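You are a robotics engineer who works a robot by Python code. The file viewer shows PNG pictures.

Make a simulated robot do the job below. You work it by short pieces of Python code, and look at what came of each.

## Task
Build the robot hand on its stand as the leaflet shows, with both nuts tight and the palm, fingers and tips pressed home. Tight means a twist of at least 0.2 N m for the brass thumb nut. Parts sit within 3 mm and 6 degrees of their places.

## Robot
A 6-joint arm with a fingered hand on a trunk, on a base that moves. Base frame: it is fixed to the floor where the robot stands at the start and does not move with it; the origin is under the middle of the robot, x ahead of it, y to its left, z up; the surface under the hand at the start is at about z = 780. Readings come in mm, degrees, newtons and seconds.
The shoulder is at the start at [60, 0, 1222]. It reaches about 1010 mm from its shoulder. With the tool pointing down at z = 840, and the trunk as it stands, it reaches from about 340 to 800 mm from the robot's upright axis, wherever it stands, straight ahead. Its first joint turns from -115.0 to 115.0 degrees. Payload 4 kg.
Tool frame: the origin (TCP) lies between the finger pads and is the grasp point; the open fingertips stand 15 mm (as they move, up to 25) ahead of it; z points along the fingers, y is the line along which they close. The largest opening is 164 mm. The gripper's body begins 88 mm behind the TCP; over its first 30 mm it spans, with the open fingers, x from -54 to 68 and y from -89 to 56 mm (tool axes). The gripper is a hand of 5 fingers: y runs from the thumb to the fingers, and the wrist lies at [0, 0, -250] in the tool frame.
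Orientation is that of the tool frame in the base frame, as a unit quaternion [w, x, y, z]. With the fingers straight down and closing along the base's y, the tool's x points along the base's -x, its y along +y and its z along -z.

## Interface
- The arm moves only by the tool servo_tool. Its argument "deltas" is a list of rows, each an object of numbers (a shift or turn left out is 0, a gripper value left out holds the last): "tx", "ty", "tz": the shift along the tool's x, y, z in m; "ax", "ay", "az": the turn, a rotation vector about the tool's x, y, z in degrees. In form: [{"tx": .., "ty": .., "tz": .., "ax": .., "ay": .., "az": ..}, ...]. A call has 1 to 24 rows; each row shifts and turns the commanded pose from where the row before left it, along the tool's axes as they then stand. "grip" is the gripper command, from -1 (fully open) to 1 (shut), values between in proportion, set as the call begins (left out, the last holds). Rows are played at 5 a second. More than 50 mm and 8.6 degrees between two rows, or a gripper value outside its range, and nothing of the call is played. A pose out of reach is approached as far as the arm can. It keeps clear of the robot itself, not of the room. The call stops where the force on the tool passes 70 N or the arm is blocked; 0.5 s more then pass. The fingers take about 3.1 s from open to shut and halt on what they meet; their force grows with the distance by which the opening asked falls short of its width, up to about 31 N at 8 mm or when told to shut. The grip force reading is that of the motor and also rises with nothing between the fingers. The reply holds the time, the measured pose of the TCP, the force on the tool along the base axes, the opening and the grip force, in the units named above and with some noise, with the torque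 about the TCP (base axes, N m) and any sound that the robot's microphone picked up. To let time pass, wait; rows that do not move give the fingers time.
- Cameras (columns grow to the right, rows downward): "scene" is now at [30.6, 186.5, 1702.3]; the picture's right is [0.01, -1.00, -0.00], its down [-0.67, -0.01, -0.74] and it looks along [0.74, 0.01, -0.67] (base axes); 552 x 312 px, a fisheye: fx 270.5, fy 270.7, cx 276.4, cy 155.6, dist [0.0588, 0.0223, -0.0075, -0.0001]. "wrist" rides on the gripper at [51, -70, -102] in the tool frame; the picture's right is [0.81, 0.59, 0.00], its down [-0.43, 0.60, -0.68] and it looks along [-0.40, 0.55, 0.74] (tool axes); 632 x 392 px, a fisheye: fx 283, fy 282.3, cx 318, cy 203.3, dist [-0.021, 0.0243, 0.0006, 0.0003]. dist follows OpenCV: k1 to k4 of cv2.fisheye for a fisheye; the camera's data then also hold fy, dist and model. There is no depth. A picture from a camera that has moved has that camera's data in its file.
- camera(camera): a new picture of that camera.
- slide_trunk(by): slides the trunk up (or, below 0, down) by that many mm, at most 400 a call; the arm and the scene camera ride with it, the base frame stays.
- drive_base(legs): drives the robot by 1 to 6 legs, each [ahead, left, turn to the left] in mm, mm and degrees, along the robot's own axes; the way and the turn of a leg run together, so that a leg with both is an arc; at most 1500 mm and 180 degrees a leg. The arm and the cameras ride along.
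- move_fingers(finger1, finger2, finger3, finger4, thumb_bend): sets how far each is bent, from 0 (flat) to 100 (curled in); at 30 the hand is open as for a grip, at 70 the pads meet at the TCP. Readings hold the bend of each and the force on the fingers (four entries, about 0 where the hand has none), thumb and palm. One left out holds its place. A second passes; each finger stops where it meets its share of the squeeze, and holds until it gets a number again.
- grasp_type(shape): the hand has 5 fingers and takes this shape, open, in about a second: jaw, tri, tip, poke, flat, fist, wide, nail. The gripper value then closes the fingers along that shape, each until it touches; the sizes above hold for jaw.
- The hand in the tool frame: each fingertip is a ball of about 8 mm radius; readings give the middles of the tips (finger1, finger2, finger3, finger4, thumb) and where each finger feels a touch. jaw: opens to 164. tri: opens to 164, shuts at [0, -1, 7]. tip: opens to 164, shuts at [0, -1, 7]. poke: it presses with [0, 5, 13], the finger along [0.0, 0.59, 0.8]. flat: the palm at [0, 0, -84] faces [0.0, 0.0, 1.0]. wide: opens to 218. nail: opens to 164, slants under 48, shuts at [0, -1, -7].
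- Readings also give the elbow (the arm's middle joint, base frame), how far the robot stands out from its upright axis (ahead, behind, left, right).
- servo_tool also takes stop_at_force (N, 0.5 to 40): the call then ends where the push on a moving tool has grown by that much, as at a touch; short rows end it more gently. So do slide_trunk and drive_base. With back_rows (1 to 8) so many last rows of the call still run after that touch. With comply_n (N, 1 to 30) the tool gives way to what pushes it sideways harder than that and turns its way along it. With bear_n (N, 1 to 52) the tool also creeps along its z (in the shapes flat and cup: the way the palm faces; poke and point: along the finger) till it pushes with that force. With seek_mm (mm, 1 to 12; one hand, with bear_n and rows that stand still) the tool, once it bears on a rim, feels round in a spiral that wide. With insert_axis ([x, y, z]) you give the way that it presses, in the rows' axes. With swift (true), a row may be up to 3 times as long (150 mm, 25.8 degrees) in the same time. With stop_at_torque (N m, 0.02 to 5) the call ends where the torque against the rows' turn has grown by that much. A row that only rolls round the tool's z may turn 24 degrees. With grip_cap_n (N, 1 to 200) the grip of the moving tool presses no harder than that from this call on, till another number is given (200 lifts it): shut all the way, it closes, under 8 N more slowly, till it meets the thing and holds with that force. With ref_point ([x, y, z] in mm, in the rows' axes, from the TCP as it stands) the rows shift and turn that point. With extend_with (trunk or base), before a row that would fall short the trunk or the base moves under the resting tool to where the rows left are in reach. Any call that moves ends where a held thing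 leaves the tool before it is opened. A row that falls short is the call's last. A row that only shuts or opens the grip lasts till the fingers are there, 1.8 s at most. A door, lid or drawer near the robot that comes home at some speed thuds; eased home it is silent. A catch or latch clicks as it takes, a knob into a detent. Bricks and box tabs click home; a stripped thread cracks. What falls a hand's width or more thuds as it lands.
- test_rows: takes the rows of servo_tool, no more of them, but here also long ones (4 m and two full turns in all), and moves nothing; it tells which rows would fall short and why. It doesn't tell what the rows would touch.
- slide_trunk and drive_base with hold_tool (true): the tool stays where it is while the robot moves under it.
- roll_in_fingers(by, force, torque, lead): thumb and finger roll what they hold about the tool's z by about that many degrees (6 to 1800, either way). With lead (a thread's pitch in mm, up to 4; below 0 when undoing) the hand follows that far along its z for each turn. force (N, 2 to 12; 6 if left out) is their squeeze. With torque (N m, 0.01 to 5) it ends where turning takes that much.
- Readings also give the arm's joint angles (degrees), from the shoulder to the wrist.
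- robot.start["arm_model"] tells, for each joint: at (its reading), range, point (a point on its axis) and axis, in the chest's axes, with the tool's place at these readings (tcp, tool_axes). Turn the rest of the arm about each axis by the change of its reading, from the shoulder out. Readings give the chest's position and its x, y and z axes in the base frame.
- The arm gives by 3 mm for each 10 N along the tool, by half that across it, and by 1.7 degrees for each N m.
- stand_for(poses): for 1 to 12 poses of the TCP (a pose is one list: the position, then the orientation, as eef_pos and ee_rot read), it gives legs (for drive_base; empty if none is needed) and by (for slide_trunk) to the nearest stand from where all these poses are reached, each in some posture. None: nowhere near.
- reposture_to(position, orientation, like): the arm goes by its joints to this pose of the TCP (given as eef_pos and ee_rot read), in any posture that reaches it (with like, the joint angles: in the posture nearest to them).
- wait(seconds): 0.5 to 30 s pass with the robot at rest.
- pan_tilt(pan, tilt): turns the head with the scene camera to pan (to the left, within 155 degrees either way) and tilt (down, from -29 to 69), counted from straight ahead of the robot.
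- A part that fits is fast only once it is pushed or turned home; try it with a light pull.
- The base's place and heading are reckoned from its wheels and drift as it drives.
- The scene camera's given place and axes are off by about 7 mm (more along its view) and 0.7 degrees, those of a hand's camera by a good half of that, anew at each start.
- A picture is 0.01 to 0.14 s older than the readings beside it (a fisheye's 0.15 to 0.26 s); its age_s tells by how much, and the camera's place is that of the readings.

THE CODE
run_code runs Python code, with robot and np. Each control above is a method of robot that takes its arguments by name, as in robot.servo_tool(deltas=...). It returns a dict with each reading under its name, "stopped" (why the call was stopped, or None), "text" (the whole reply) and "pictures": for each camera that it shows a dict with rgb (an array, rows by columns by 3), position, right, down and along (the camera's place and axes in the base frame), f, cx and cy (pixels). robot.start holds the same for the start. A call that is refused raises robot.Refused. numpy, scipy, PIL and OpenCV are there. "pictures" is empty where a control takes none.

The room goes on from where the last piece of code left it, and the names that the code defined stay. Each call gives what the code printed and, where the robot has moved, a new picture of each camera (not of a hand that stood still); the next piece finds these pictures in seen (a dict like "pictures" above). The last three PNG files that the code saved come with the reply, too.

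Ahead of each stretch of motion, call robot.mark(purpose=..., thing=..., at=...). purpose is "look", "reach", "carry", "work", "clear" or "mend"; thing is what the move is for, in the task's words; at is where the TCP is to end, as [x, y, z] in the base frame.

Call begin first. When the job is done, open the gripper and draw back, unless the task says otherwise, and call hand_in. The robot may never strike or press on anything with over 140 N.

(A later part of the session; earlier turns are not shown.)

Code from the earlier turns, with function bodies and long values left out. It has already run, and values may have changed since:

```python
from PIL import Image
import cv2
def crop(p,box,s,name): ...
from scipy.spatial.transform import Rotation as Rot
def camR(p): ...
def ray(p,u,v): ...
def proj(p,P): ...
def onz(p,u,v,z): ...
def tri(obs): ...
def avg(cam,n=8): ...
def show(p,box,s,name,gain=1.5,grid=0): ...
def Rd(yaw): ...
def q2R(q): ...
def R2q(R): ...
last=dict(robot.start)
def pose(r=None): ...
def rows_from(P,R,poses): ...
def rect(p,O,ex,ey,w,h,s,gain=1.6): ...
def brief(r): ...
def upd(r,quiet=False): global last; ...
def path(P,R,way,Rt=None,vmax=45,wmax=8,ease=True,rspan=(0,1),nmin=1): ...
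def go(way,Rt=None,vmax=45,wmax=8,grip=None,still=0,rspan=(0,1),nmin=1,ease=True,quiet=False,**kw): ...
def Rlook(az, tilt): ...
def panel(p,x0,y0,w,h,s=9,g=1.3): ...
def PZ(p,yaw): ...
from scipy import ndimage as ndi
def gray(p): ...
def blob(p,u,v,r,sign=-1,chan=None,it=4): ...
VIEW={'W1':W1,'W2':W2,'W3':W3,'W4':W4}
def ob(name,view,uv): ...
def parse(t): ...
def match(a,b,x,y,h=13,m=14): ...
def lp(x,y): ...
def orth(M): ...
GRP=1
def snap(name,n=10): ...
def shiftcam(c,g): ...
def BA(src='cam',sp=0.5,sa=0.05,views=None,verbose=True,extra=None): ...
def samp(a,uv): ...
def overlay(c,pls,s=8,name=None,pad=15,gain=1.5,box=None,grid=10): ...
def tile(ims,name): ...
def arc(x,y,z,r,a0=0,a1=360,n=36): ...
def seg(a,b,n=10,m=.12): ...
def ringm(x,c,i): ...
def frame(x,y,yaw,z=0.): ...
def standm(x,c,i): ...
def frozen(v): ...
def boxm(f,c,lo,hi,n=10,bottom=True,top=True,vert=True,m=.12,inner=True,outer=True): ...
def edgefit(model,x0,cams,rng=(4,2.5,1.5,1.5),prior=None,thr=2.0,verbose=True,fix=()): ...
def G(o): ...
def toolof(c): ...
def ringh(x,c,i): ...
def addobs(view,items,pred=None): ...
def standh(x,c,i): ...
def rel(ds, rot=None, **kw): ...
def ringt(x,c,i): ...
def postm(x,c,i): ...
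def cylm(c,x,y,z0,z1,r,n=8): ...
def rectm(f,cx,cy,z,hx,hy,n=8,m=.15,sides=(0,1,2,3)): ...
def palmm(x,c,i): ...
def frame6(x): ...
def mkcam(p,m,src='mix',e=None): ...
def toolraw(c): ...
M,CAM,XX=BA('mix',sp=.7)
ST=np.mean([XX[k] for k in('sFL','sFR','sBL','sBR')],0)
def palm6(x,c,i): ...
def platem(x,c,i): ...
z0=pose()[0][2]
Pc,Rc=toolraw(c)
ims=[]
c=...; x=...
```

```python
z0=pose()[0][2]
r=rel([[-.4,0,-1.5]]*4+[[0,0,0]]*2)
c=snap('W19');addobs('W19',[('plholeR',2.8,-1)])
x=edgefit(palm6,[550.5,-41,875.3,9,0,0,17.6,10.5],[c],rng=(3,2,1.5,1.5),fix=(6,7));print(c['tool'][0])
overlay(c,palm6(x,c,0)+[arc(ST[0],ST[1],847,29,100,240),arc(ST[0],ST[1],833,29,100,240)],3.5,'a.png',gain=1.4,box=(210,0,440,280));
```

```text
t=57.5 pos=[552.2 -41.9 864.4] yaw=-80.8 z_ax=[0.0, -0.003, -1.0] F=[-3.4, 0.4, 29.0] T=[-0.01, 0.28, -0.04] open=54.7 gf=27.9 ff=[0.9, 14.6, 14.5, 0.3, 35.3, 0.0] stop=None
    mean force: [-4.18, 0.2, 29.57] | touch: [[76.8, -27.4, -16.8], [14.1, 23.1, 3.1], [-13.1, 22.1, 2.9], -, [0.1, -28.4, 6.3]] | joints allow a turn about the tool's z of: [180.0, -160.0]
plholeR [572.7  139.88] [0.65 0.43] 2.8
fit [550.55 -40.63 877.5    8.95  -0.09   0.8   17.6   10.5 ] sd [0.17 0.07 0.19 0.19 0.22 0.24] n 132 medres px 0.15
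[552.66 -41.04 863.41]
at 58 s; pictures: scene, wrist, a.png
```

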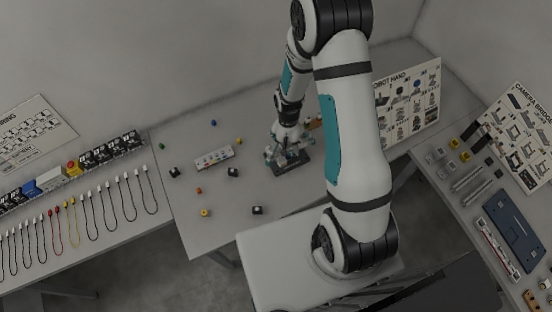

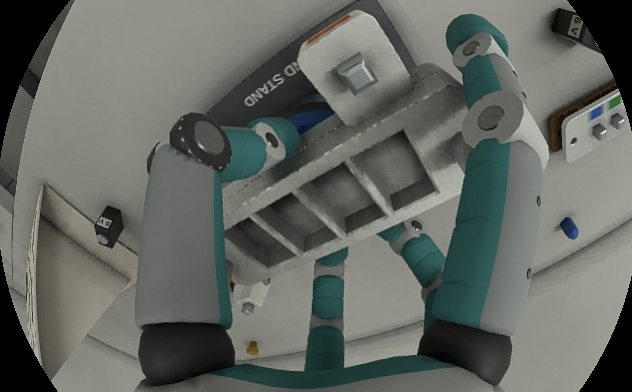

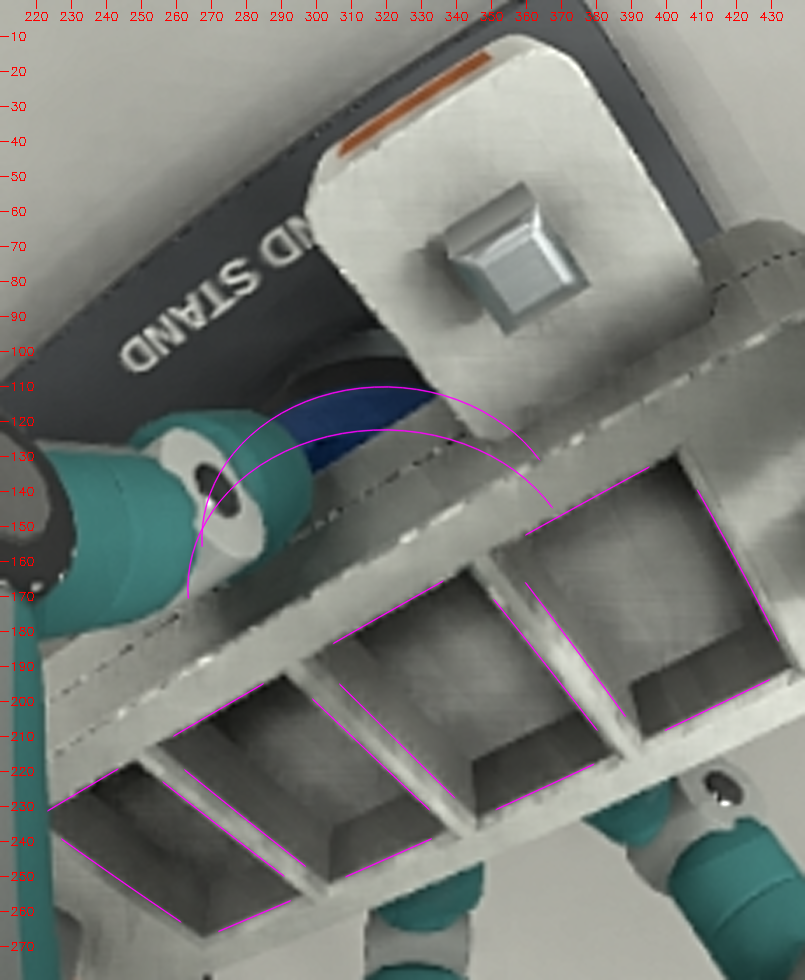

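```python
r=rel([[0.5,0,3.5]]*4+[[0,0,0]]*2)
if r['ft_force'][2]>-4:
    r=rel([[0,0,1.5]]*2+[[0,0,0]]*2)
c=snap('W20')
x=edgefit(palm6,[550.5,-41,877.5,9,0,0,17.6,10.5],[c],rng=(3,2,1.5,1.5),fix=(6,7));print(c['tool'][0])
```

```text
t=58.8 pos=[553.3 -39.4 865.5] yaw=-80.7 z_ax=[-0.003, -0.0, -1.0] F=[-3.0, -0.6, -2.5] T=[0.01, 0.05, -0.01] open=53.0 gf=27.7 ff=[0.3, 12.6, 12.4, 0.1, 27.7, 0.0] stop=None
    mean force: [-2.77, -1.17, -2.2] | touch: [-, [13.9, 22.5, 5.0], [-14.3, 22.2, 4.2], -, [0.4, -28.2, 5.7]] | joints allow a turn about the tool's z of: [180.0, -160.0]
t=59.7 pos=[553.4 -40.7 865.8] yaw=-80.7 z_ax=[-0.001, -0.002, -1.0] F=[-1.4, -1.6, -9.3] T=[0.01, 0.03, -0.01] open=52.2 gf=28.1 ff=[0.0, 12.0, 12.0, 0.1, 26.4, 0.0] stop=None
    mean force: [-2.03, -1.07, -9.08] | touch: [-, [14.0, 22.2, 4.5], [-13.7, 22.2, 4.0], -, [0.2, -28.7, 6.2]] | joints allow a turn about the tool's z of: [180.0, -160.0]
fit [551.1  -40.04 876.77   8.94  -0.25   0.77  17.6   10.5 ] sd [0.17 0.07 0.2  0.18 0.21 0.25] n 133 medres px 0.14
[553.28 -40.35 865.56]
at 60 s; pictures: scene, wrist
```

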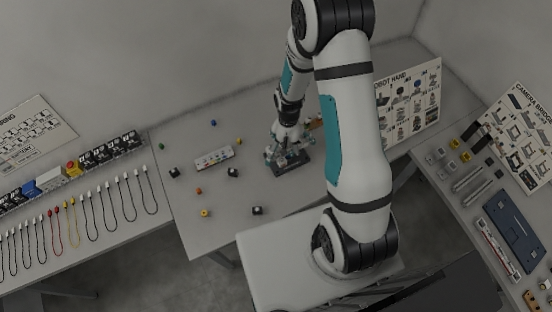

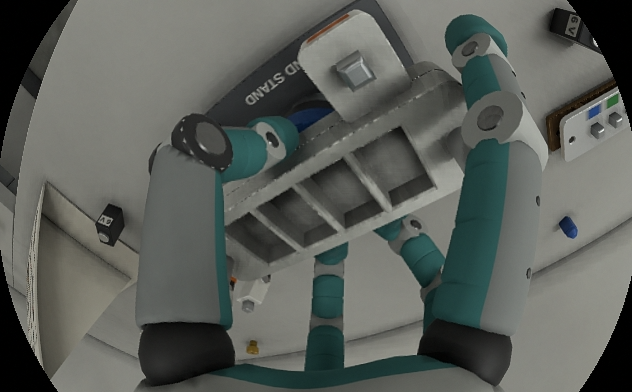

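```python
def cam(k): return CAM[k] if k in CAM else mkcam(VIEW[k],M)
# servo: centre x,y, yaw (front = label = -x, horn toward +x), z0, hl, hw, h, horn offset, horn r, horn h
def servom(x,c,i,horn=True,bottom=True):
    f=frame(x[0],x[1],x[2]);o=boxm(f,c,(-x[4],-x[5],x[3]),(x[4],x[5],x[3]+x[6]),inner=False,m=.2,bottom=bottom)
    if horn:
        p=f([x[7],0,0]);az=np.degrees(np.arctan2(p[1]-c['position'][1],p[0]-c['position'][0]))
        o+=[(arc(p[0],p[1],x[3]+x[6],x[8],az+100,az+260,12),0)]
    return o
print(onz(cam('W4'),471,39,812),onz(cam('W4'),466,29,812),onz(cam('W4'),492.5,37,812))
ks=['W4','W8','W12','W16']
xs2=edgefit(servom,[543,167,45,781,17,10,31,6,6.5,2],[cam(k) for k in ks],rng=(6,4,3,2,1.5),fix=(9,))
ims=[overlay(cam(k),servom(xs2,cam(k),0),6,pad=6) for k in ks]
tile(ims,'a.png')
ks=['W3','W1','W8','W9','W16']
xs4=edgefit(servom,[531,-296,-40,781,17,10,31,6,6.5,2],[cam(k) for k in ks],rng=(6,4,3,2,1.5),fix=(9,))
tile([overlay(cam(k),servom(xs4,cam(k),0),6,pad=6) for k in ks],'b.png')
```

```text
[540.39 161.13 812.  ] [527.88 158.34 812.  ] [545.37 188.49 812.  ]
fit [543.92 166.53  60.55 778.55  11.48   9.5   35.35   5.39   6.92   2.  ] sd [0.19 0.38 0.59 0.76 0.37 0.08 0.87 0.53 0.29] n 278 medres px 0.21
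fit [ 538.72 -298.63  -50.65  780.29   16.54    9.31   32.41    0.98    4.78    2.  ] sd [0.09 0.12 0.79 0.19 0.13 0.14 0.28 0.37 0.3 ] n 360 medres px 0.17
at 60 s; pictures: a.png, b.png
```

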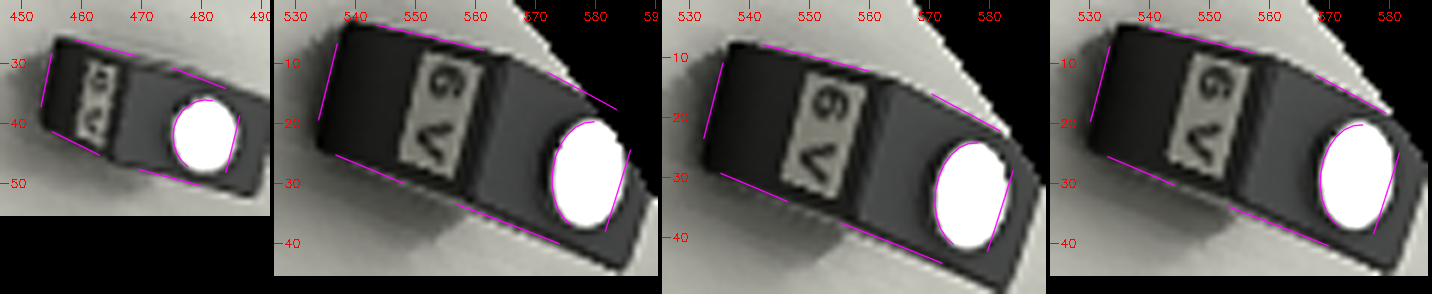

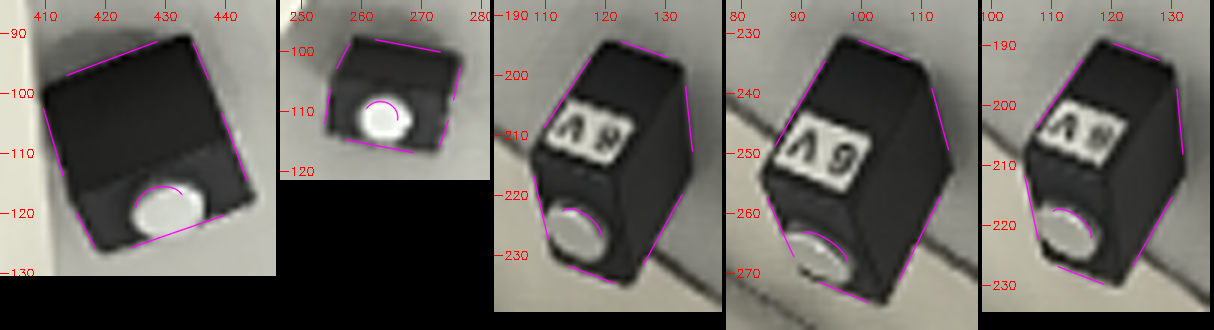

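```python
robot.mark(purpose='clear',thing='palm',at=[553,-40,945])
r=rel([[0,0,-2.5]])
r=upd(robot.grasp_type(shape='tip'));print(r['fingertips'],r['bend'])
c=snap('W21')
x=edgefit(palm6,[550.5,-41,877,9,0,0,17.6,10.5],[c],rng=(3,2,1.5,1.5),fix=(6,7));print(c['tool'][0])
```

```text
t=60.2 pos=[553.5 -40.7 865.5] yaw=-80.7 z_ax=[-0.001, -0.002, -1.0] F=[-2.7, -2.6, -3.2] T=[-0.02, 0.07, 0.02] open=52.2 gf=28.0 ff=[0.2, 12.4, 12.4, 0.1, 27.8, 0.0] stop=None
    touch: [-, [13.9, 22.0, 4.0], [-13.4, 22.7, 3.7], -, [0.0, -27.9, 5.8]] | joints allow a turn about the tool's z of: [180.0, -160.0]
t=61.1 pos=[554.  -39.2 866.9] yaw=-80.7 z_ax=[0.002, -0.001, -1.0] F=[-0.1, -0.6, -0.1] T=[0.02, -0.02, -0.02] open=154.5 gf=0.1 ff=[0.0, 0.1, 0.0, 0.1, 0.0, 0.0] stop=None
[[111.4, -36.6, -9.7], [50.7, 70.0, 7.9], [-49.9, 67.0, 9.6], [-108.2, -34.8, -7.1], [-0.2, -84.7, 9.1]] [1.0, 32.0, 33.0, 8.0, 32.0]
fit [550.57 -40.62 877.36   8.87  -0.4    0.54  17.6   10.5 ] sd [0.16 0.07 0.19 0.18 0.21 0.25] n 134 medres px 0.15
[554.27 -39.96 866.28]
at 61 s; pictures: scene, wrist
```

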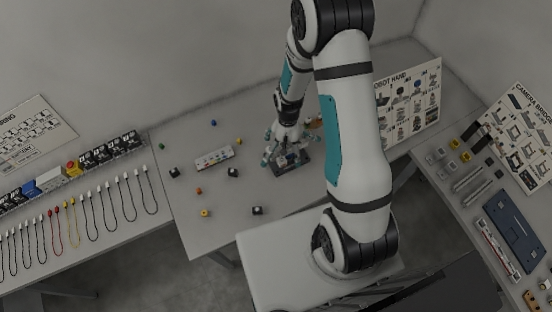

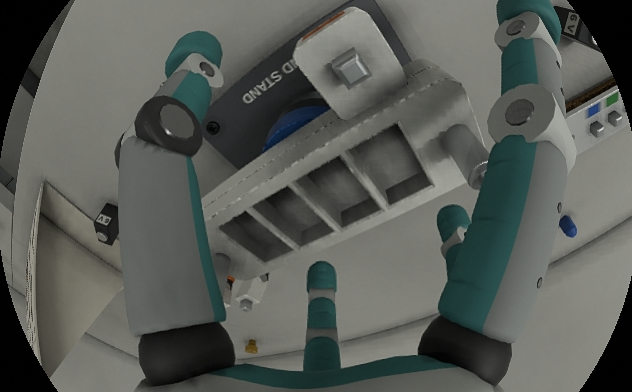

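```python
def toolray(c,u,v):
    P,R=c['tool'];return R.T@(c['position']-P),R.T@ray(c,u,v)
def onplane(c,u,v,n,d):
    o,r=toolray(c,u,v);n=np.array(n,float);return o+r*(d-o@n)/(r@n)
for k,pip,dip in(('W4',(119,104),(104,16)),('W1',(170,118),(183,51)),('W6',(184,123),(248,115)),('W16',(208,133),(272,136))):
    c=cam(k);print(k,onplane(c,*pip,[1,0,0],10),onplane(c,*dip,[1,0,0],9))
e1=np.array([.951,-.309,0]);n1=np.array([-.309,-.951,0])
for k,pip,dip in(('W4',(534,110),(527,24)),('W1',(484,121),(462,54)),('W6',(458,129),(406,99)),('W7',(433,144),(383,122))):
    c=cam(k);a,b=onplane(c,*pip,n1,10),onplane(c,*dip,n1,9);print(k,[a@e1,a[2]],[b@e1,b[2]])
print('thumb base',onplane(cam('W4'),187,357,[1,0,0],0),onplane(cam('W4'),467,353,n1,0))
# leaflet plane and corners
Lp=np.array([v for k,v in XX.items() if k[0]=='L']);m=Lp.mean(0);n=np.linalg.svd(Lp-m)[2][2];n*=np.sign(n[2]);print(n,np.abs((Lp-m)@n).max())
def onleaf(c,u,v):
    d=ray(c,u,v);return c['position']+d*((m-c['position'])@n)/(d@n)
LBL=onleaf(cam('W3'),398,23.5);LE=onleaf(cam('W3'),414.5,230);LTL=onleaf(cam('W3'),411,337);LBR=onleaf(cam('W2'),176,45)
print(LBL,LE,LTL,LBR,onleaf(cam('W2'),230,330))
show(cam('W5'),(20,90,150,350),5,'a.png',grid=20);show(cam('W21'),(0,150,150,392),5,'b.png',grid=20);
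```

```text
W4 [ 10.   -84.31 -53.41] [   9.   -109.16  -31.97]
W1 [ 10.   -72.15 -45.5 ] [  9.   -85.17 -14.66]
W6 [ 10.   -69.7  -43.86] [  9.   -54.73 -14.53]
W16 [ 10.   -63.1  -39.98] [  9.   -42.62 -12.42]
W4 [np.float64(85.03366764023141), np.float64(-56.968023269321904)] [np.float64(105.46881912336053), np.float64(-31.208645465817554)]
W1 [np.float64(74.51730434727348), np.float64(-50.22514518158058)] [np.float64(85.45914520789894), np.float64(-19.342687007858416)]
W6 [np.float64(68.25549730304743), np.float64(-44.59894620424301)] [np.float64(61.014791074274186), np.float64(-11.438068972639982)]
W7 [np.float64(60.7177284985172), np.float64(-42.11400040352391)] [np.float64(49.09825063747444), np.float64(-11.002313681629985)]
thumb base [  0.   -44.98 -87.76] [ 45.72 -14.86 -87.97]
[-0.85 -0.14  0.5 ] 0.5899090753850266
[ 443.16 -359.61  786.67] [ 535.9  -344.47  949.82] [ 585.32 -334.57 1037.29] [ 510.89 -774.01  784.96] [ 653.26 -696.91 1050.73]
at 61 s; pictures: a.png, b.png
```

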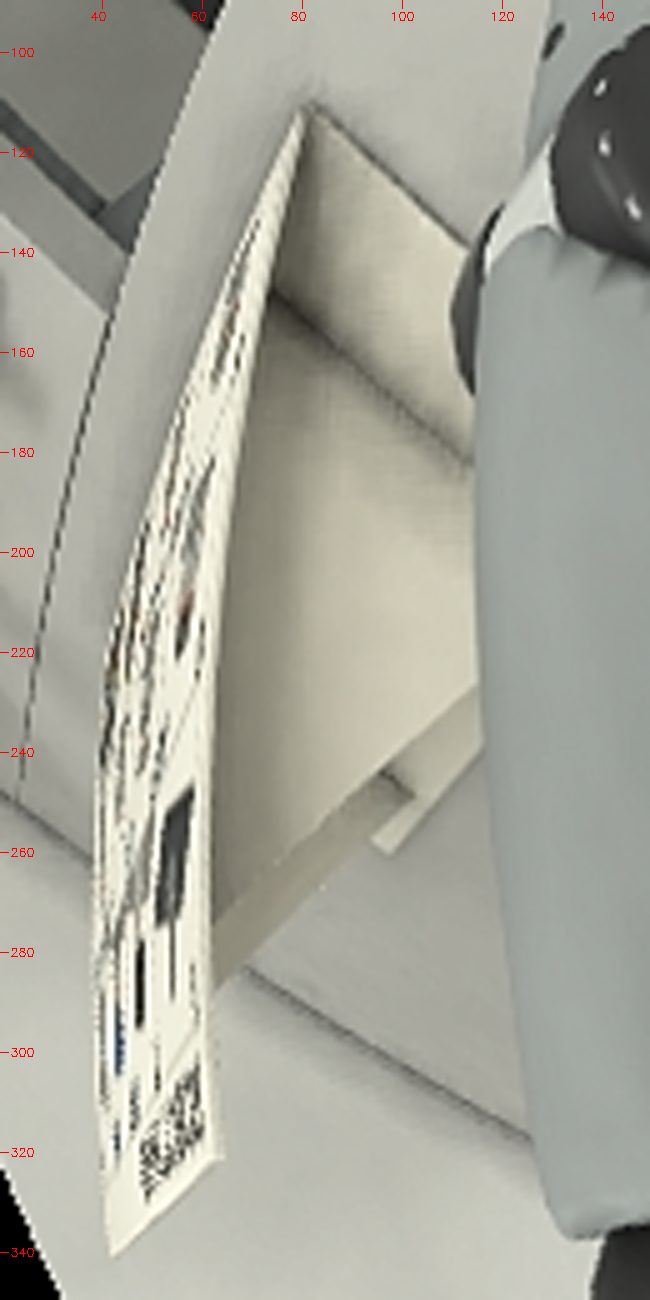

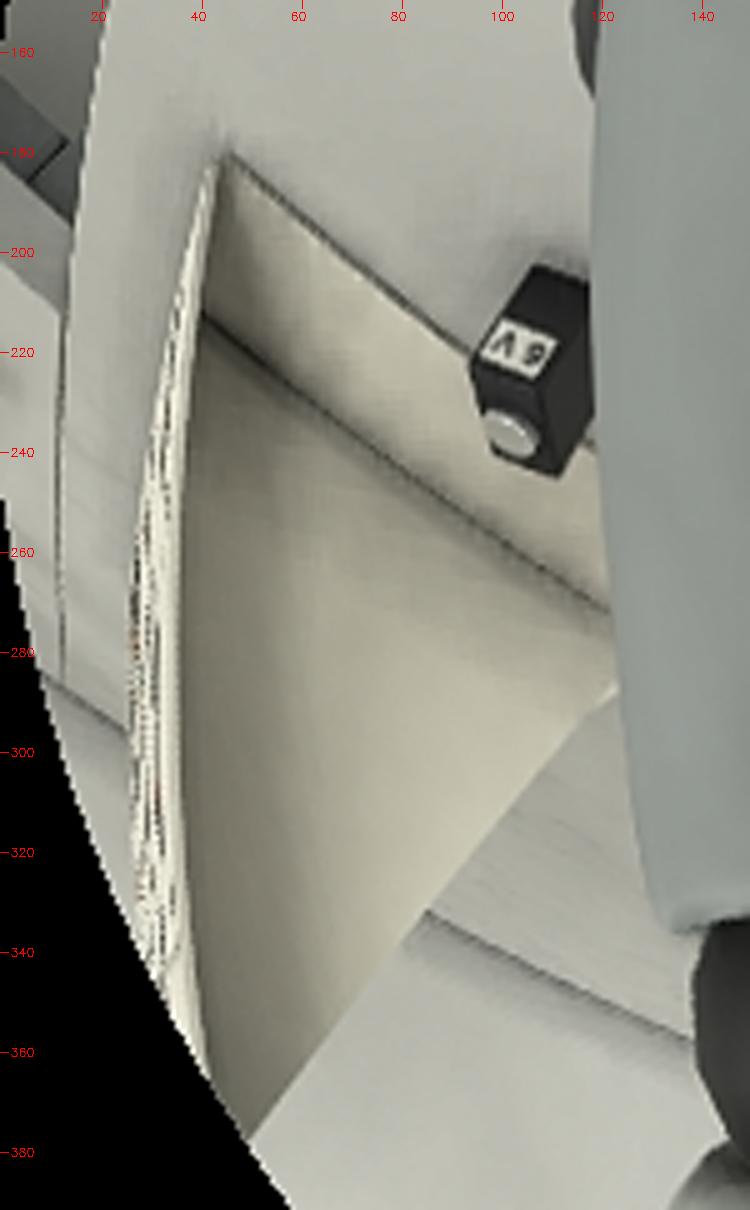

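```python
ks=['W4','W8','W12','W16']
xs2=edgefit(servom,[546.4,171.2,60.5,780.5,16.6,9.4,32.3,0,6.9,2],[cam(k) for k in ks],rng=(3,2,1.5),fix=(3,4,5,6,9))
def u(a): return np.array([np.cos(np.radians(a)),np.sin(np.radians(a)),0])
def servo_tcp(x,z): return np.array([x[0],x[1],z])+14.6*u(x[2])
T=servo_tcp(xs2,856)
robot.mark(purpose='reach',thing='servo',at=servo_tcp(xs2,812).tolist())
P,R=pose()
r=go([P+[0,0,88],[T[0],T[1]-25,950],T],Rd(xs2[2]-90),vmax=40,rspan=(.22,.85))
r=upd(robot.move_fingers(finger1=0,finger4=0,finger2=63,finger3=63,thumb_bend=50));print(r['fingertips'],r['bend'])
c=snap('W22')
x=edgefit(servom,xs2,[c],rng=(3,2,1.5),fix=(3,4,5,6,9));overlay(c,servom(x,c,0),7,'a.png',pad=40);print(c['tool'][0])
```

```text
fit [545.65 169.66  60.75 780.5   16.6    9.4   32.3    2.86   6.92   2.  ] sd [0.08 0.12 0.31 0.46 0.31] n 278 medres px 0.3
t=64.3 pos=[551.7 181.2 855.7] yaw=-29.2 z_ax=[0.0, 0.0, -1.0] F=[0.1, -0.3, 0.9] T=[0.04, 0.01, 0.0] open=164.2 gf=0.0 ff=[0.0, 0.1, 0.1, 0.0, 0.0, 0.0] stop=None
    joints allow a turn about the tool's z of: [200.0, -130.0]
t=65.6 pos=[551.9 180.9 856. ] yaw=-29.4 z_ax=[-0.002, 0.001, -1.0] F=[0.3, -0.4, -0.6] T=[0.0, 0.02, 0.0] open=106.7 gf=0.1 ff=[0.0, 0.0, 0.0, 0.0, 0.0, 0.0] stop=None
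    mean force: [0.12, -0.03, 0.09]
[[116.4, -37.4, -14.8], [22.1, 29.4, 11.0], [-22.3, 31.3, 11.1], [-114.7, -37.3, -12.8], [-0.6, -57.3, 10.0]] [0.0, 54.0, 54.0, 0.0, 50.0]
fit [544.93 171.35  60.42 780.5   16.6    9.4   32.3    0.93   6.21   2.  ] sd [0.12 0.1  0.7  0.33 0.2 ] n 71 medres px 0.2
[552.27 181.26 855.59]
at 66 s; pictures: scene, wrist, a.png
```

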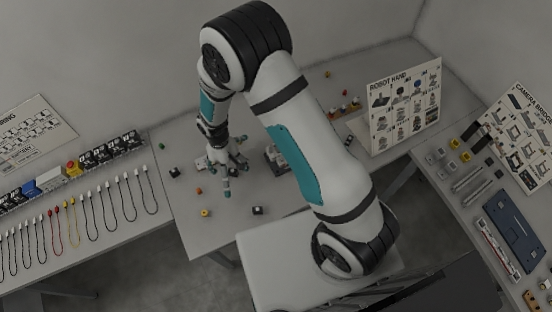

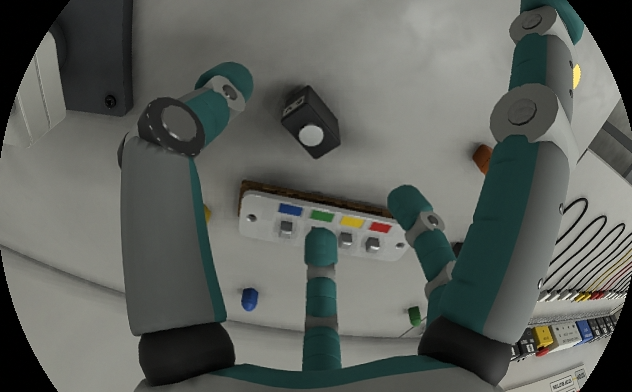

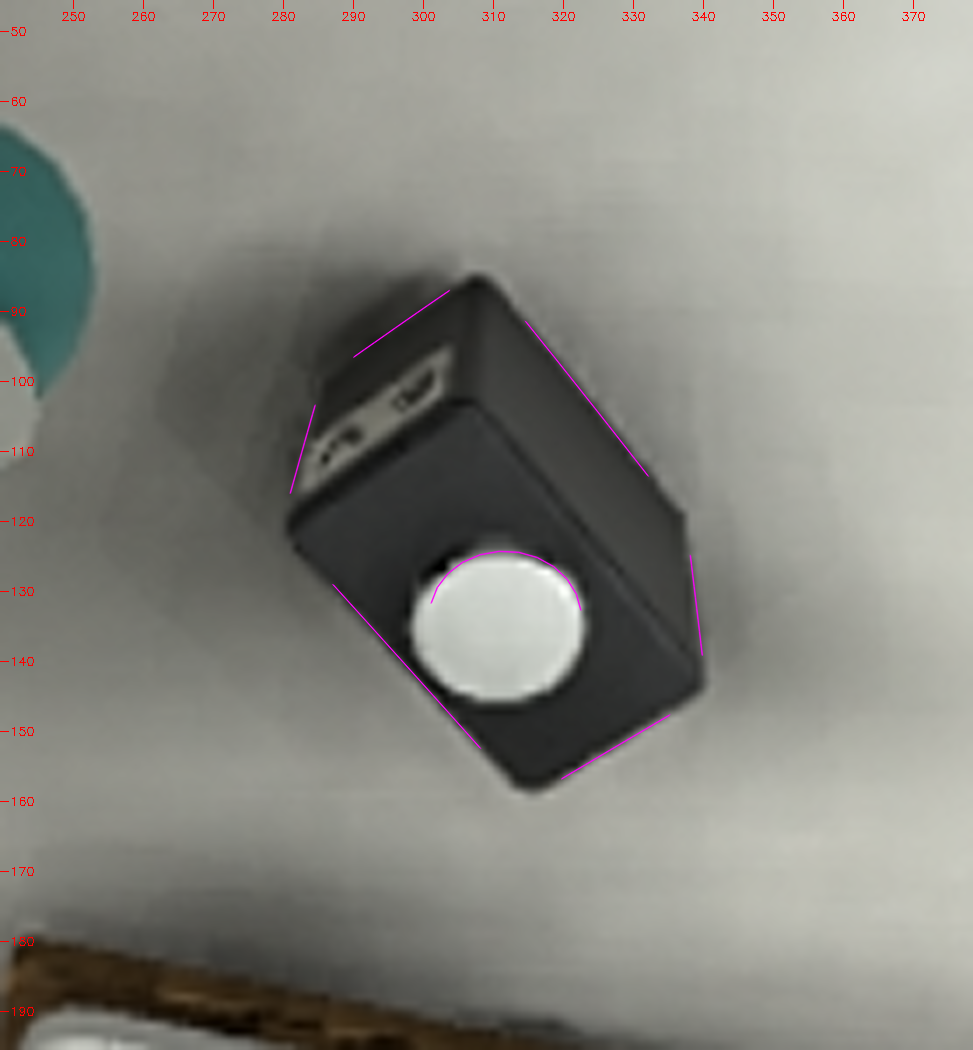

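```python
xs2=x.copy()
d=servo_tcp(xs2,816)-c['tool'][0];print(d)
r=rel([[d[0]*.6,d[1]*.6,d[2]*.2],[d[0]*.4,d[1]*.4,d[2]*.3],[0,0,d[2]*.25],[0,0,d[2]*.15],[0,0,d[2]*.1]],grip_cap_n=10);print(r['fingertips'],r['bend'])
```

```text
[ -0.13   2.79 -39.59]
t=67.1 pos=[553.4 183.6 815.5] yaw=-29.4 z_ax=[-0.002, 0.001, -1.0] F=[-0.3, -0.3, 0.4] T=[0.01, 0.02, 0.01] open=105.2 gf=0.0 ff=[0.1, 0.1, 0.1, 0.1, 0.0, 0.0] stop=None
    joints allow a turn about the tool's z of: [200.0, -140.0]
[[118.2, -39.1, -16.1], [13.9, 18.4, 7.4], [-13.2, 18.6, 7.0], [-118.8, -39.1, -17.5], [-0.3, -50.1, 5.6]] [0.0, 63.0, 63.0, 0.0, 50.0]
at 67 s; pictures: scene, wrist
```

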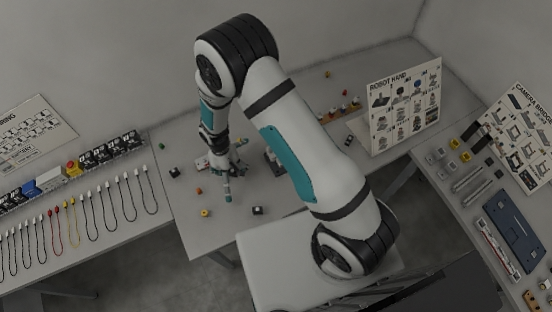

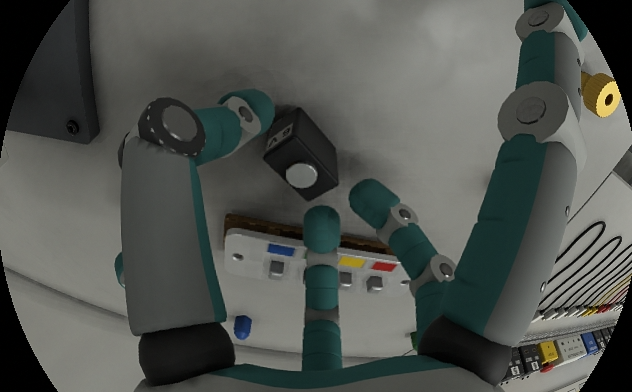

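```python
c=snap('W23',6)
x=edgefit(servom,xs2,[c],rng=(3,2,1.5),fix=(3,4,5,6,7,8,9));d=servo_tcp(x,812.3)-c['tool'][0];print(d)
r=rel([d])
r=upd(robot.move_fingers(finger2=73,finger3=73,thumb_bend=58));print(r['fingertips'],r['bend'])
```

```text
fit [545.27 170.02  59.65 780.5   16.6    9.4   32.3    0.93   6.21   2.  ] sd [0.11 0.11 0.67] n 67 medres px 0.46
[-0.86 -1.22 -1.93]
t=67.7 pos=[551.9 183.3 813.5] yaw=-29.4 z_ax=[-0.002, 0.001, -1.0] F=[0.1, -0.7, -0.8] T=[-0.03, 0.01, 0.0] open=105.2 gf=0.1 ff=[0.1, 0.0, 0.0, 0.0, 0.0, 0.0] stop=None
    joints allow a turn about the tool's z of: [200.0, -130.0]
t=69.0 pos=[551.9 183.4 813.5] yaw=-29.4 z_ax=[-0.002, 0.001, -1.0] F=[0.5, -0.9, 0.6] T=[-0.02, 0.0, 0.0] open=105.2 gf=0.8 ff=[0.0, 0.7, 0.5, 0.0, 1.0, 0.0] stop=None
    mean force: [-0.01, -0.1, 0.08] | touch: [-, [9.0, 5.2, 7.0], [-9.6, 5.4, 7.7], -, [0.3, -29.3, 6.8]]
[[118.2, -39.1, -16.1], [8.2, 12.3, 7.1], [-10.0, 13.2, 7.5], [-112.5, -35.8, -11.3], [0.4, -36.0, 7.5]] [0.0, 66.0, 66.0, 0.0, 57.0]
at 69 s; pictures: scene, wrist
```

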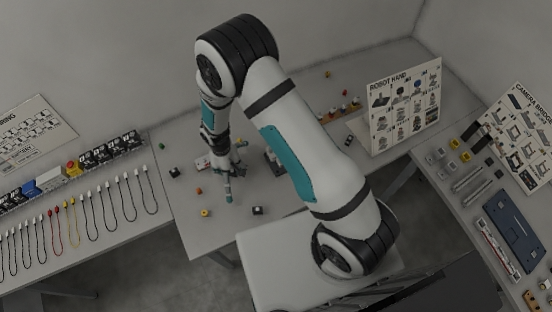

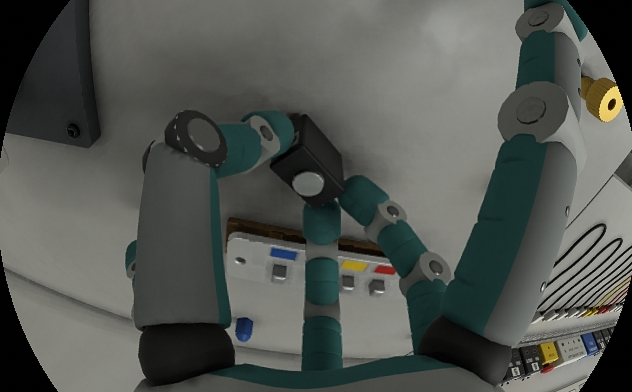

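```python
r=upd(robot.move_fingers(finger2=78,finger3=78));print(r['fingertips'],r['bend'])
```

```text
t=69.9 pos=[551.8 183.4 813.3] yaw=-29.4 z_ax=[-0.002, 0.001, -1.0] F=[-0.7, -0.1, 0.3] T=[0.02, -0.02, 0.01] open=105.0 gf=4.7 ff=[0.0, 2.5, 2.8, 0.0, 4.8, 0.0] stop=None
    mean force: [-0.01, -0.04, 0.24] | touch: [-, [6.1, 4.6, 7.1], [-8.5, 5.2, 6.6], -, [-0.6, -28.9, 5.9]]
[[118.2, -39.1, -16.1], [7.5, 11.3, 7.2], [-7.7, 11.6, 8.1], [-112.5, -35.8, -11.3], [-0.1, -34.8, 5.6]] [0.0, 67.0, 67.0, 0.0, 56.0]
at 70 s; pictures: scene, wrist
```

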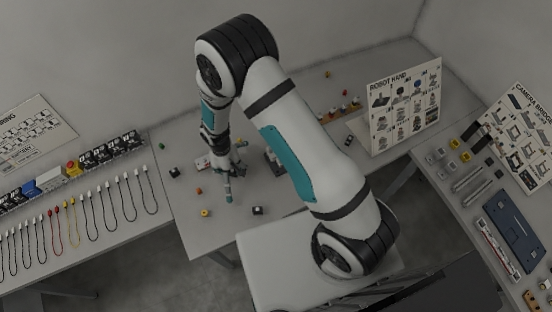

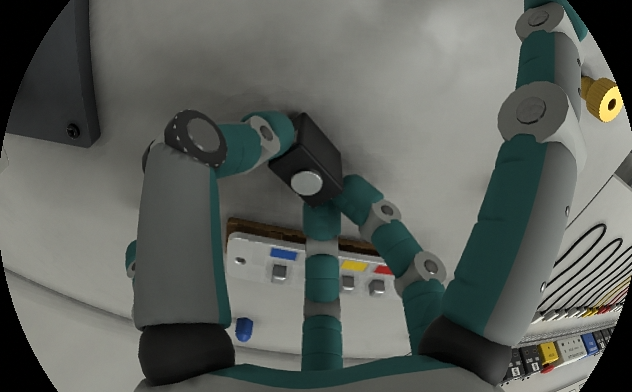

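```python
def tealmask(c,d=2):
    a=c['rgbf'];m=(a[...,1]>a[...,0]*1.45+2)&(a[...,2]>a[...,0]*1.35)&(a[...,1]>a[...,2]*.93)&(a[...,1]>14)
    return ndi.binary_dilation(ndi.binary_opening(m),iterations=d)
def snap(name,n=10):
    p=avg('wrist',n);p['eef']=pose();p['tips']=np.array(last['fingertips']);p['grp']=GRP;del p['all'];p['mask']=tealmask(p);VIEW[name]=p
    return mkcam(p,M)
# x,y,ztop,yaw,tilt x,tilt y,hl,hw,h,horn r,horn h
def servo6(x,c,i):
    f=frame6(x);o=boxm(f,c,(-x[6],-x[7],-x[8]),(x[6],x[7],0),inner=False,m=.15)
    a=np.linspace(0,2*np.pi,28)[:-1];az=np.arctan2(x[1]-c['position'][1],x[0]-c['position'][0])-np.radians(x[3]);a=az+np.linspace(-1.5,1.5,14)
    o+=[(f(np.stack([x[9]*np.cos(a),x[9]*np.sin(a),a*0+x[10]],1)),0)]
    a=a+np.pi;o+=[(f(np.stack([x[9]*np.cos(a),x[9]*np.sin(a),a*0],1)),0)]
    return o
c22=mkcam(VIEW['W22'],M);c23=mkcam(VIEW['W23'],M)
for cc in(c22,c23):
    cc['mask']=tealmask(cc);x=edgefit(servo6,[545,171,812.8,60.4,0,0,16.8,9.6,32.3,6.8,2],[cc],rng=(3,2,1.5),fix=(2,4,5))
SD=x[6:].copy()
c=snap('W24');Pc,Rc=c['tool']
p=Pc+Rc@[0,-12,0]
x=edgefit(servo6,[p[0],p[1],812.8,60.4,0,0,*SD],[c],rng=(4,3,2,1.5),fix=(2,4,5,6,7,8,9,10))
held=Rc.T@(x[:3]-Pc);dyaw=x[3]-np.degrees(np.arctan2(-Rc[0,1],Rc[1,1]));print(held,dyaw)
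tile([overlay(c23,servo6([545.3,170.2,812.8,60,0,0,*SD],c23,0),7),overlay(c,servo6(x,c,0),7)],'a.png')
PALM=np.array([550.6,-40.7,877.3,8.9,0,0])
def pocket(k): return frame6(PALM)([0,(k-1.5)*25,0])
Rt=Rd(8.9-dyaw);T=pocket(3)+[0,0,32.3+8]-Rt@held
robot.mark(purpose='carry',thing='servo',at=(T-[0,0,20]).tolist())
P,R=pose()
r=go([P+[0,0,150],[T[0],T[1],975],T],Rt,vmax=38,rspan=(.15,.75));print(r['fingertips'])
c=snap('W25')
```

```text
fit [545.47 171.62 812.8   61.66   0.     0.    16.17   9.28  35.58   6.34   3.38] sd [0.17 0.11 0.68 0.13 0.12 0.96 0.22 0.7 ] n 93 medres px 0.18
fit [545.29 170.1  812.8   61.6    0.     0.    16.06   9.11  33.39   5.92   4.2 ] sd [0.15 0.09 0.59 0.11 0.11 0.61 0.22 0.47] n 88 medres px 0.19
fit [545.74 172.94 812.8   62.44   0.     0.    16.06   9.11  33.39   5.92   4.2 ] sd [0.12 0.12 0.83] n 57 medres px 0.36
[  0.71 -12.02   0.14] 91.71927493953729
t=73.1 pos=[556.2  -4.7 917.6] yaw=-82.5 z_ax=[0.003, 0.0, -1.0] F=[1.2, -0.2, -0.3] T=[0.02, -0.02, 0.0] open=105.0 gf=4.7 ff=[0.0, 2.3, 2.7, 0.0, 4.7, 0.0] stop=None
    touch: [-, [7.2, 5.5, 7.3], [-6.9, 4.9, 7.6], -, [-0.5, -29.2, 5.5]] | joints allow a turn about the tool's z of: [170.0, -160.0]
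[[118.2, -39.1, -16.1], [7.5, 11.3, 7.2], [-7.7, 11.6, 8.1], [-112.5, -35.8, -11.3], [-0.1, -34.8, 5.6]]
at 73 s; pictures: scene, wrist, a.png
```

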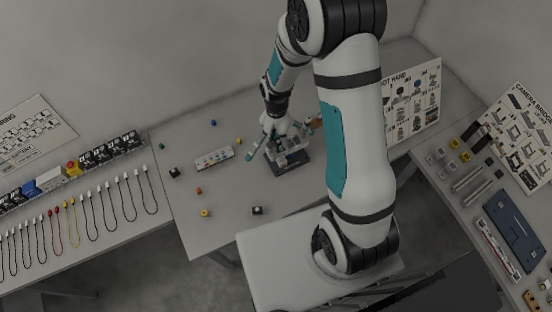

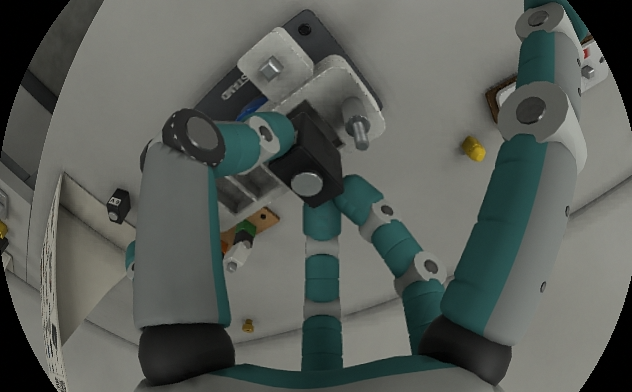

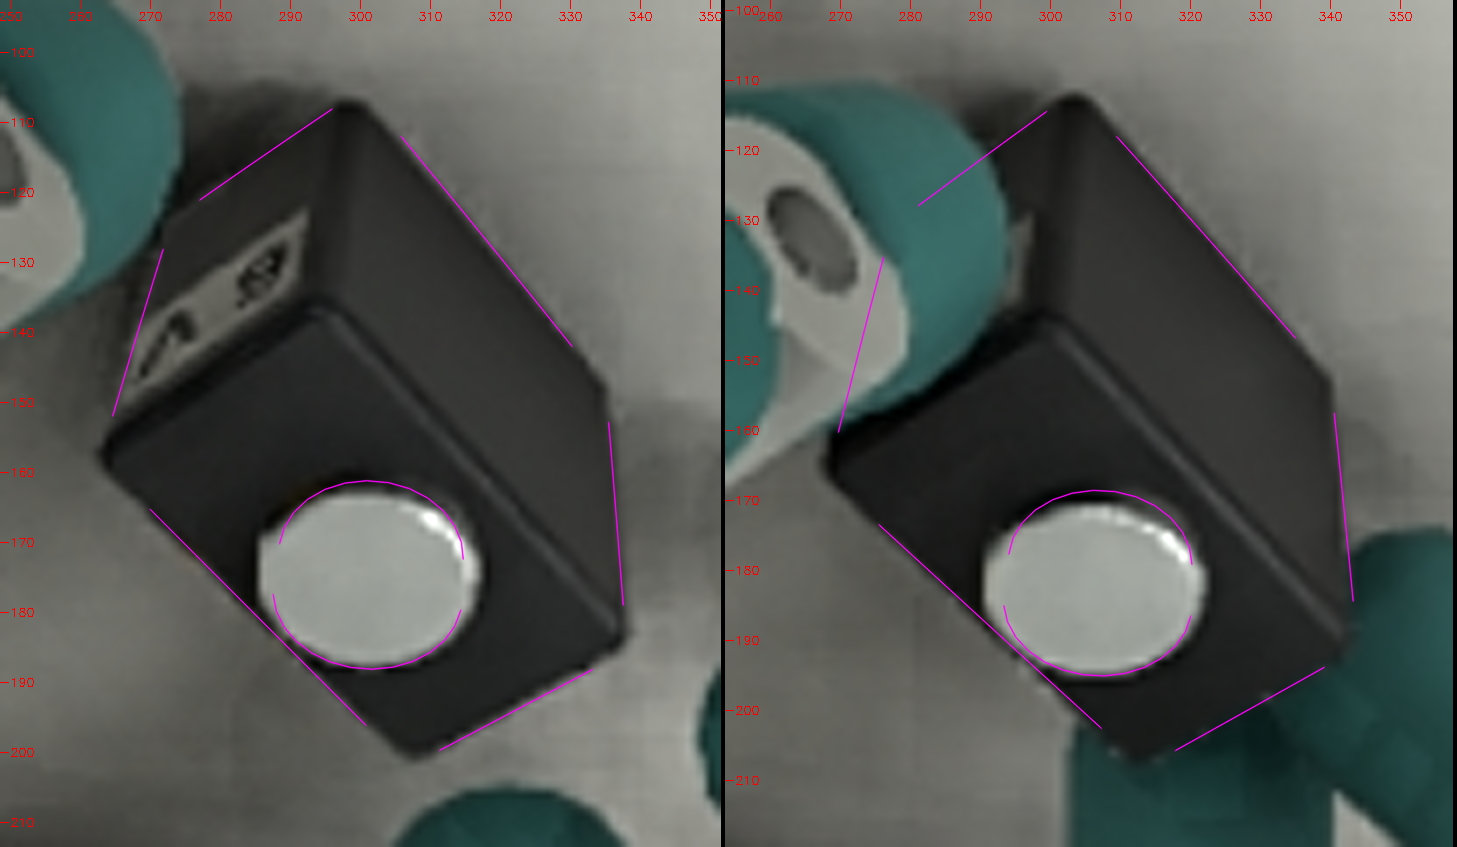

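```python
FD={0:np.array([.951,-.309,0]),1:np.array([.588,.809,0]),2:np.array([-.588,.809,0]),3:np.array([-.951,-.309,0]),4:np.array([0,-1.,0])}
def fingerpts(k,rt,zt=None):
    xs=[8,31,44,90,118,125]
    I=lambda v:np.interp(rt,xs,v)
    q=[(45,-88),(I([52,62,69,73,85,88]),I([-36,-41,-44,-48,-55,-58])),(I([28,46,57,85,108,113]),I([-11,-12,-13,-17,-31,-36])),(rt,I([7,6,6,7,-12,-17]) if zt is None else zt)]
    return np.array([FD[k]*r+[0,0,z] for r,z in q])
def handspheres(rs,body=True):
    S=[]
    for k,rt in enumerate(rs):
        p=fingerpts(k,rt)
        for a,b,ra,rb in((p[0],p[1],12,13),(p[1],p[2],12,10),(p[2],p[3],10,9)):
            for t in np.linspace(0,1,7): S.append([*(a+(b-a)*t),ra+(rb-ra)*t])
    if body:
        for k in range(5):
            for z in(-100,-118): S.append([*(FD[k]*36+[0,0,z]),23])
        for z in range(-135,-260,-20): S.append([0,0,z,45 if z>-220 else 58])
        for t in np.linspace(0,1,5): S.append([*(np.array([55,-76,-108])*(1-t)+np.array([25,-35,-150])*t),18])
    return np.array(S)
def handmask(c,held=None,grow=1.5):
    P,R=c['tool'];m=np.zeros(c['rgb'].shape[:2],np.uint8);rs=np.hypot(c['tips'][:,0],c['tips'][:,1])
    for s in handspheres(rs,False):
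        X=P+R@s[:3];d=X-c['position'];D=np.linalg.norm(d);d/=D
        if D<s[3]+3: continue
        e1=np.cross(d,[.1,.2,1]);e1/=np.linalg.norm(e1);e2=np.cross(d,e1);an=np.linspace(0,2*np.pi,20)
        q=proj(c,X+(s[3]+grow)*(np.cos(an)[:,None]*e1+np.sin(an)[:,None]*e2));cv2.fillPoly(m,[q.round().astype(np.int32)],1)
    m|=tealmask(c).astype(np.uint8)
    if held is not None:
        h=np.zeros_like(m);cv2.fillConvexPoly(h,cv2.convexHull(proj(c,held).round().astype(np.int32)),1);m|=ndi.binary_dilation(h,iterations=3).astype(np.uint8)
    return m>0
def masked(c,held=None):
    q=dict(c);q['mask']=handmask(c,held);return q
def corners(f,lo,hi): return f(np.array([[a,b,cc] for a in(lo[0],hi[0]) for b in(lo[1],hi[1]) for cc in(lo[2],hi[2])]))
# palm: pose(6), half width, half length, block y0,y1,x front, block z, peg x, peg y, peg top z, peg half
def palmF(x,c,i,pockets=(0,1,2,3)):
    f=frame6(x);o=[]
    for k in pockets: o+=rectm(f,0,(k-1.5)*25.,0,17.6,10.5)
    o+=[(seg(f([x[6],-66,0]),f([x[6],66,0]),24,0),0),(seg(f([-14,x[7],0]),f([14,x[7],0]),10,0),0)]
    o+=[(seg(f([x[10]+6,x[8],x[11]]),f([-26,x[8],x[11]]),10,0),0),(seg(f([x[10]+6,x[9],x[11]]),f([-27,x[9],x[11]]),10,0),0)]
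    o+=rectm(f,x[12],x[13],x[14],x[15],x[15],6,.2,sides=(0,1))
    for s in(1,-1):
        p=f([0,s*66,0]);o+=cylm(c,p[0],p[1],p[2]+2,p[2]+18,x[16])
    return o
c21=masked(mkcam(VIEW['W21'],M));c16=masked(CAM['W16'])
print([onz(c21,*q,877.3)-PALM[:3] for q in((471,100),(400,209))])
f=frame6(PALM);Rz=Rot.from_euler('z',8.9,degrees=True).as_matrix()
for nm,a,b in(('blockFR',(296,52),(238,62)),('pegtop',(350,67),(270,66)),('blockBL',(402,75),(313,65))):
    X,e=tri([(c21,*a),(c,*b)]);print(nm,Rz.T@(X-PALM[:3]),np.abs(e).max())
x0=np.r_[PALM,22,75,30,60,-55,-8,-40,45,1,4.5,5.8]
tile([overlay(c21,palmF(x0,c21,0),3.5,box=(200,0,500,290),grid=20),show(c,(190,0,400,250),4,None,1.5,20)],'a.png')
Image.fromarray((c['rgb']*np.where(handmask(c),.4,1.5)[...,None]).clip(0,255).astype(np.uint8)).save('b.png')
```

```text
[array([-23.19,  74.44,   0.  ]), array([17.64, 33.57,  0.  ])]
blockFR [-57.27  33.08  -6.7 ] 1.070350406731876
pegtop [-44.13  45.43  -1.91] 2.642910767242512
blockBL [-27.93  60.   -14.15] 3.5303328647749197
at 73 s; pictures: a.png, b.png
```

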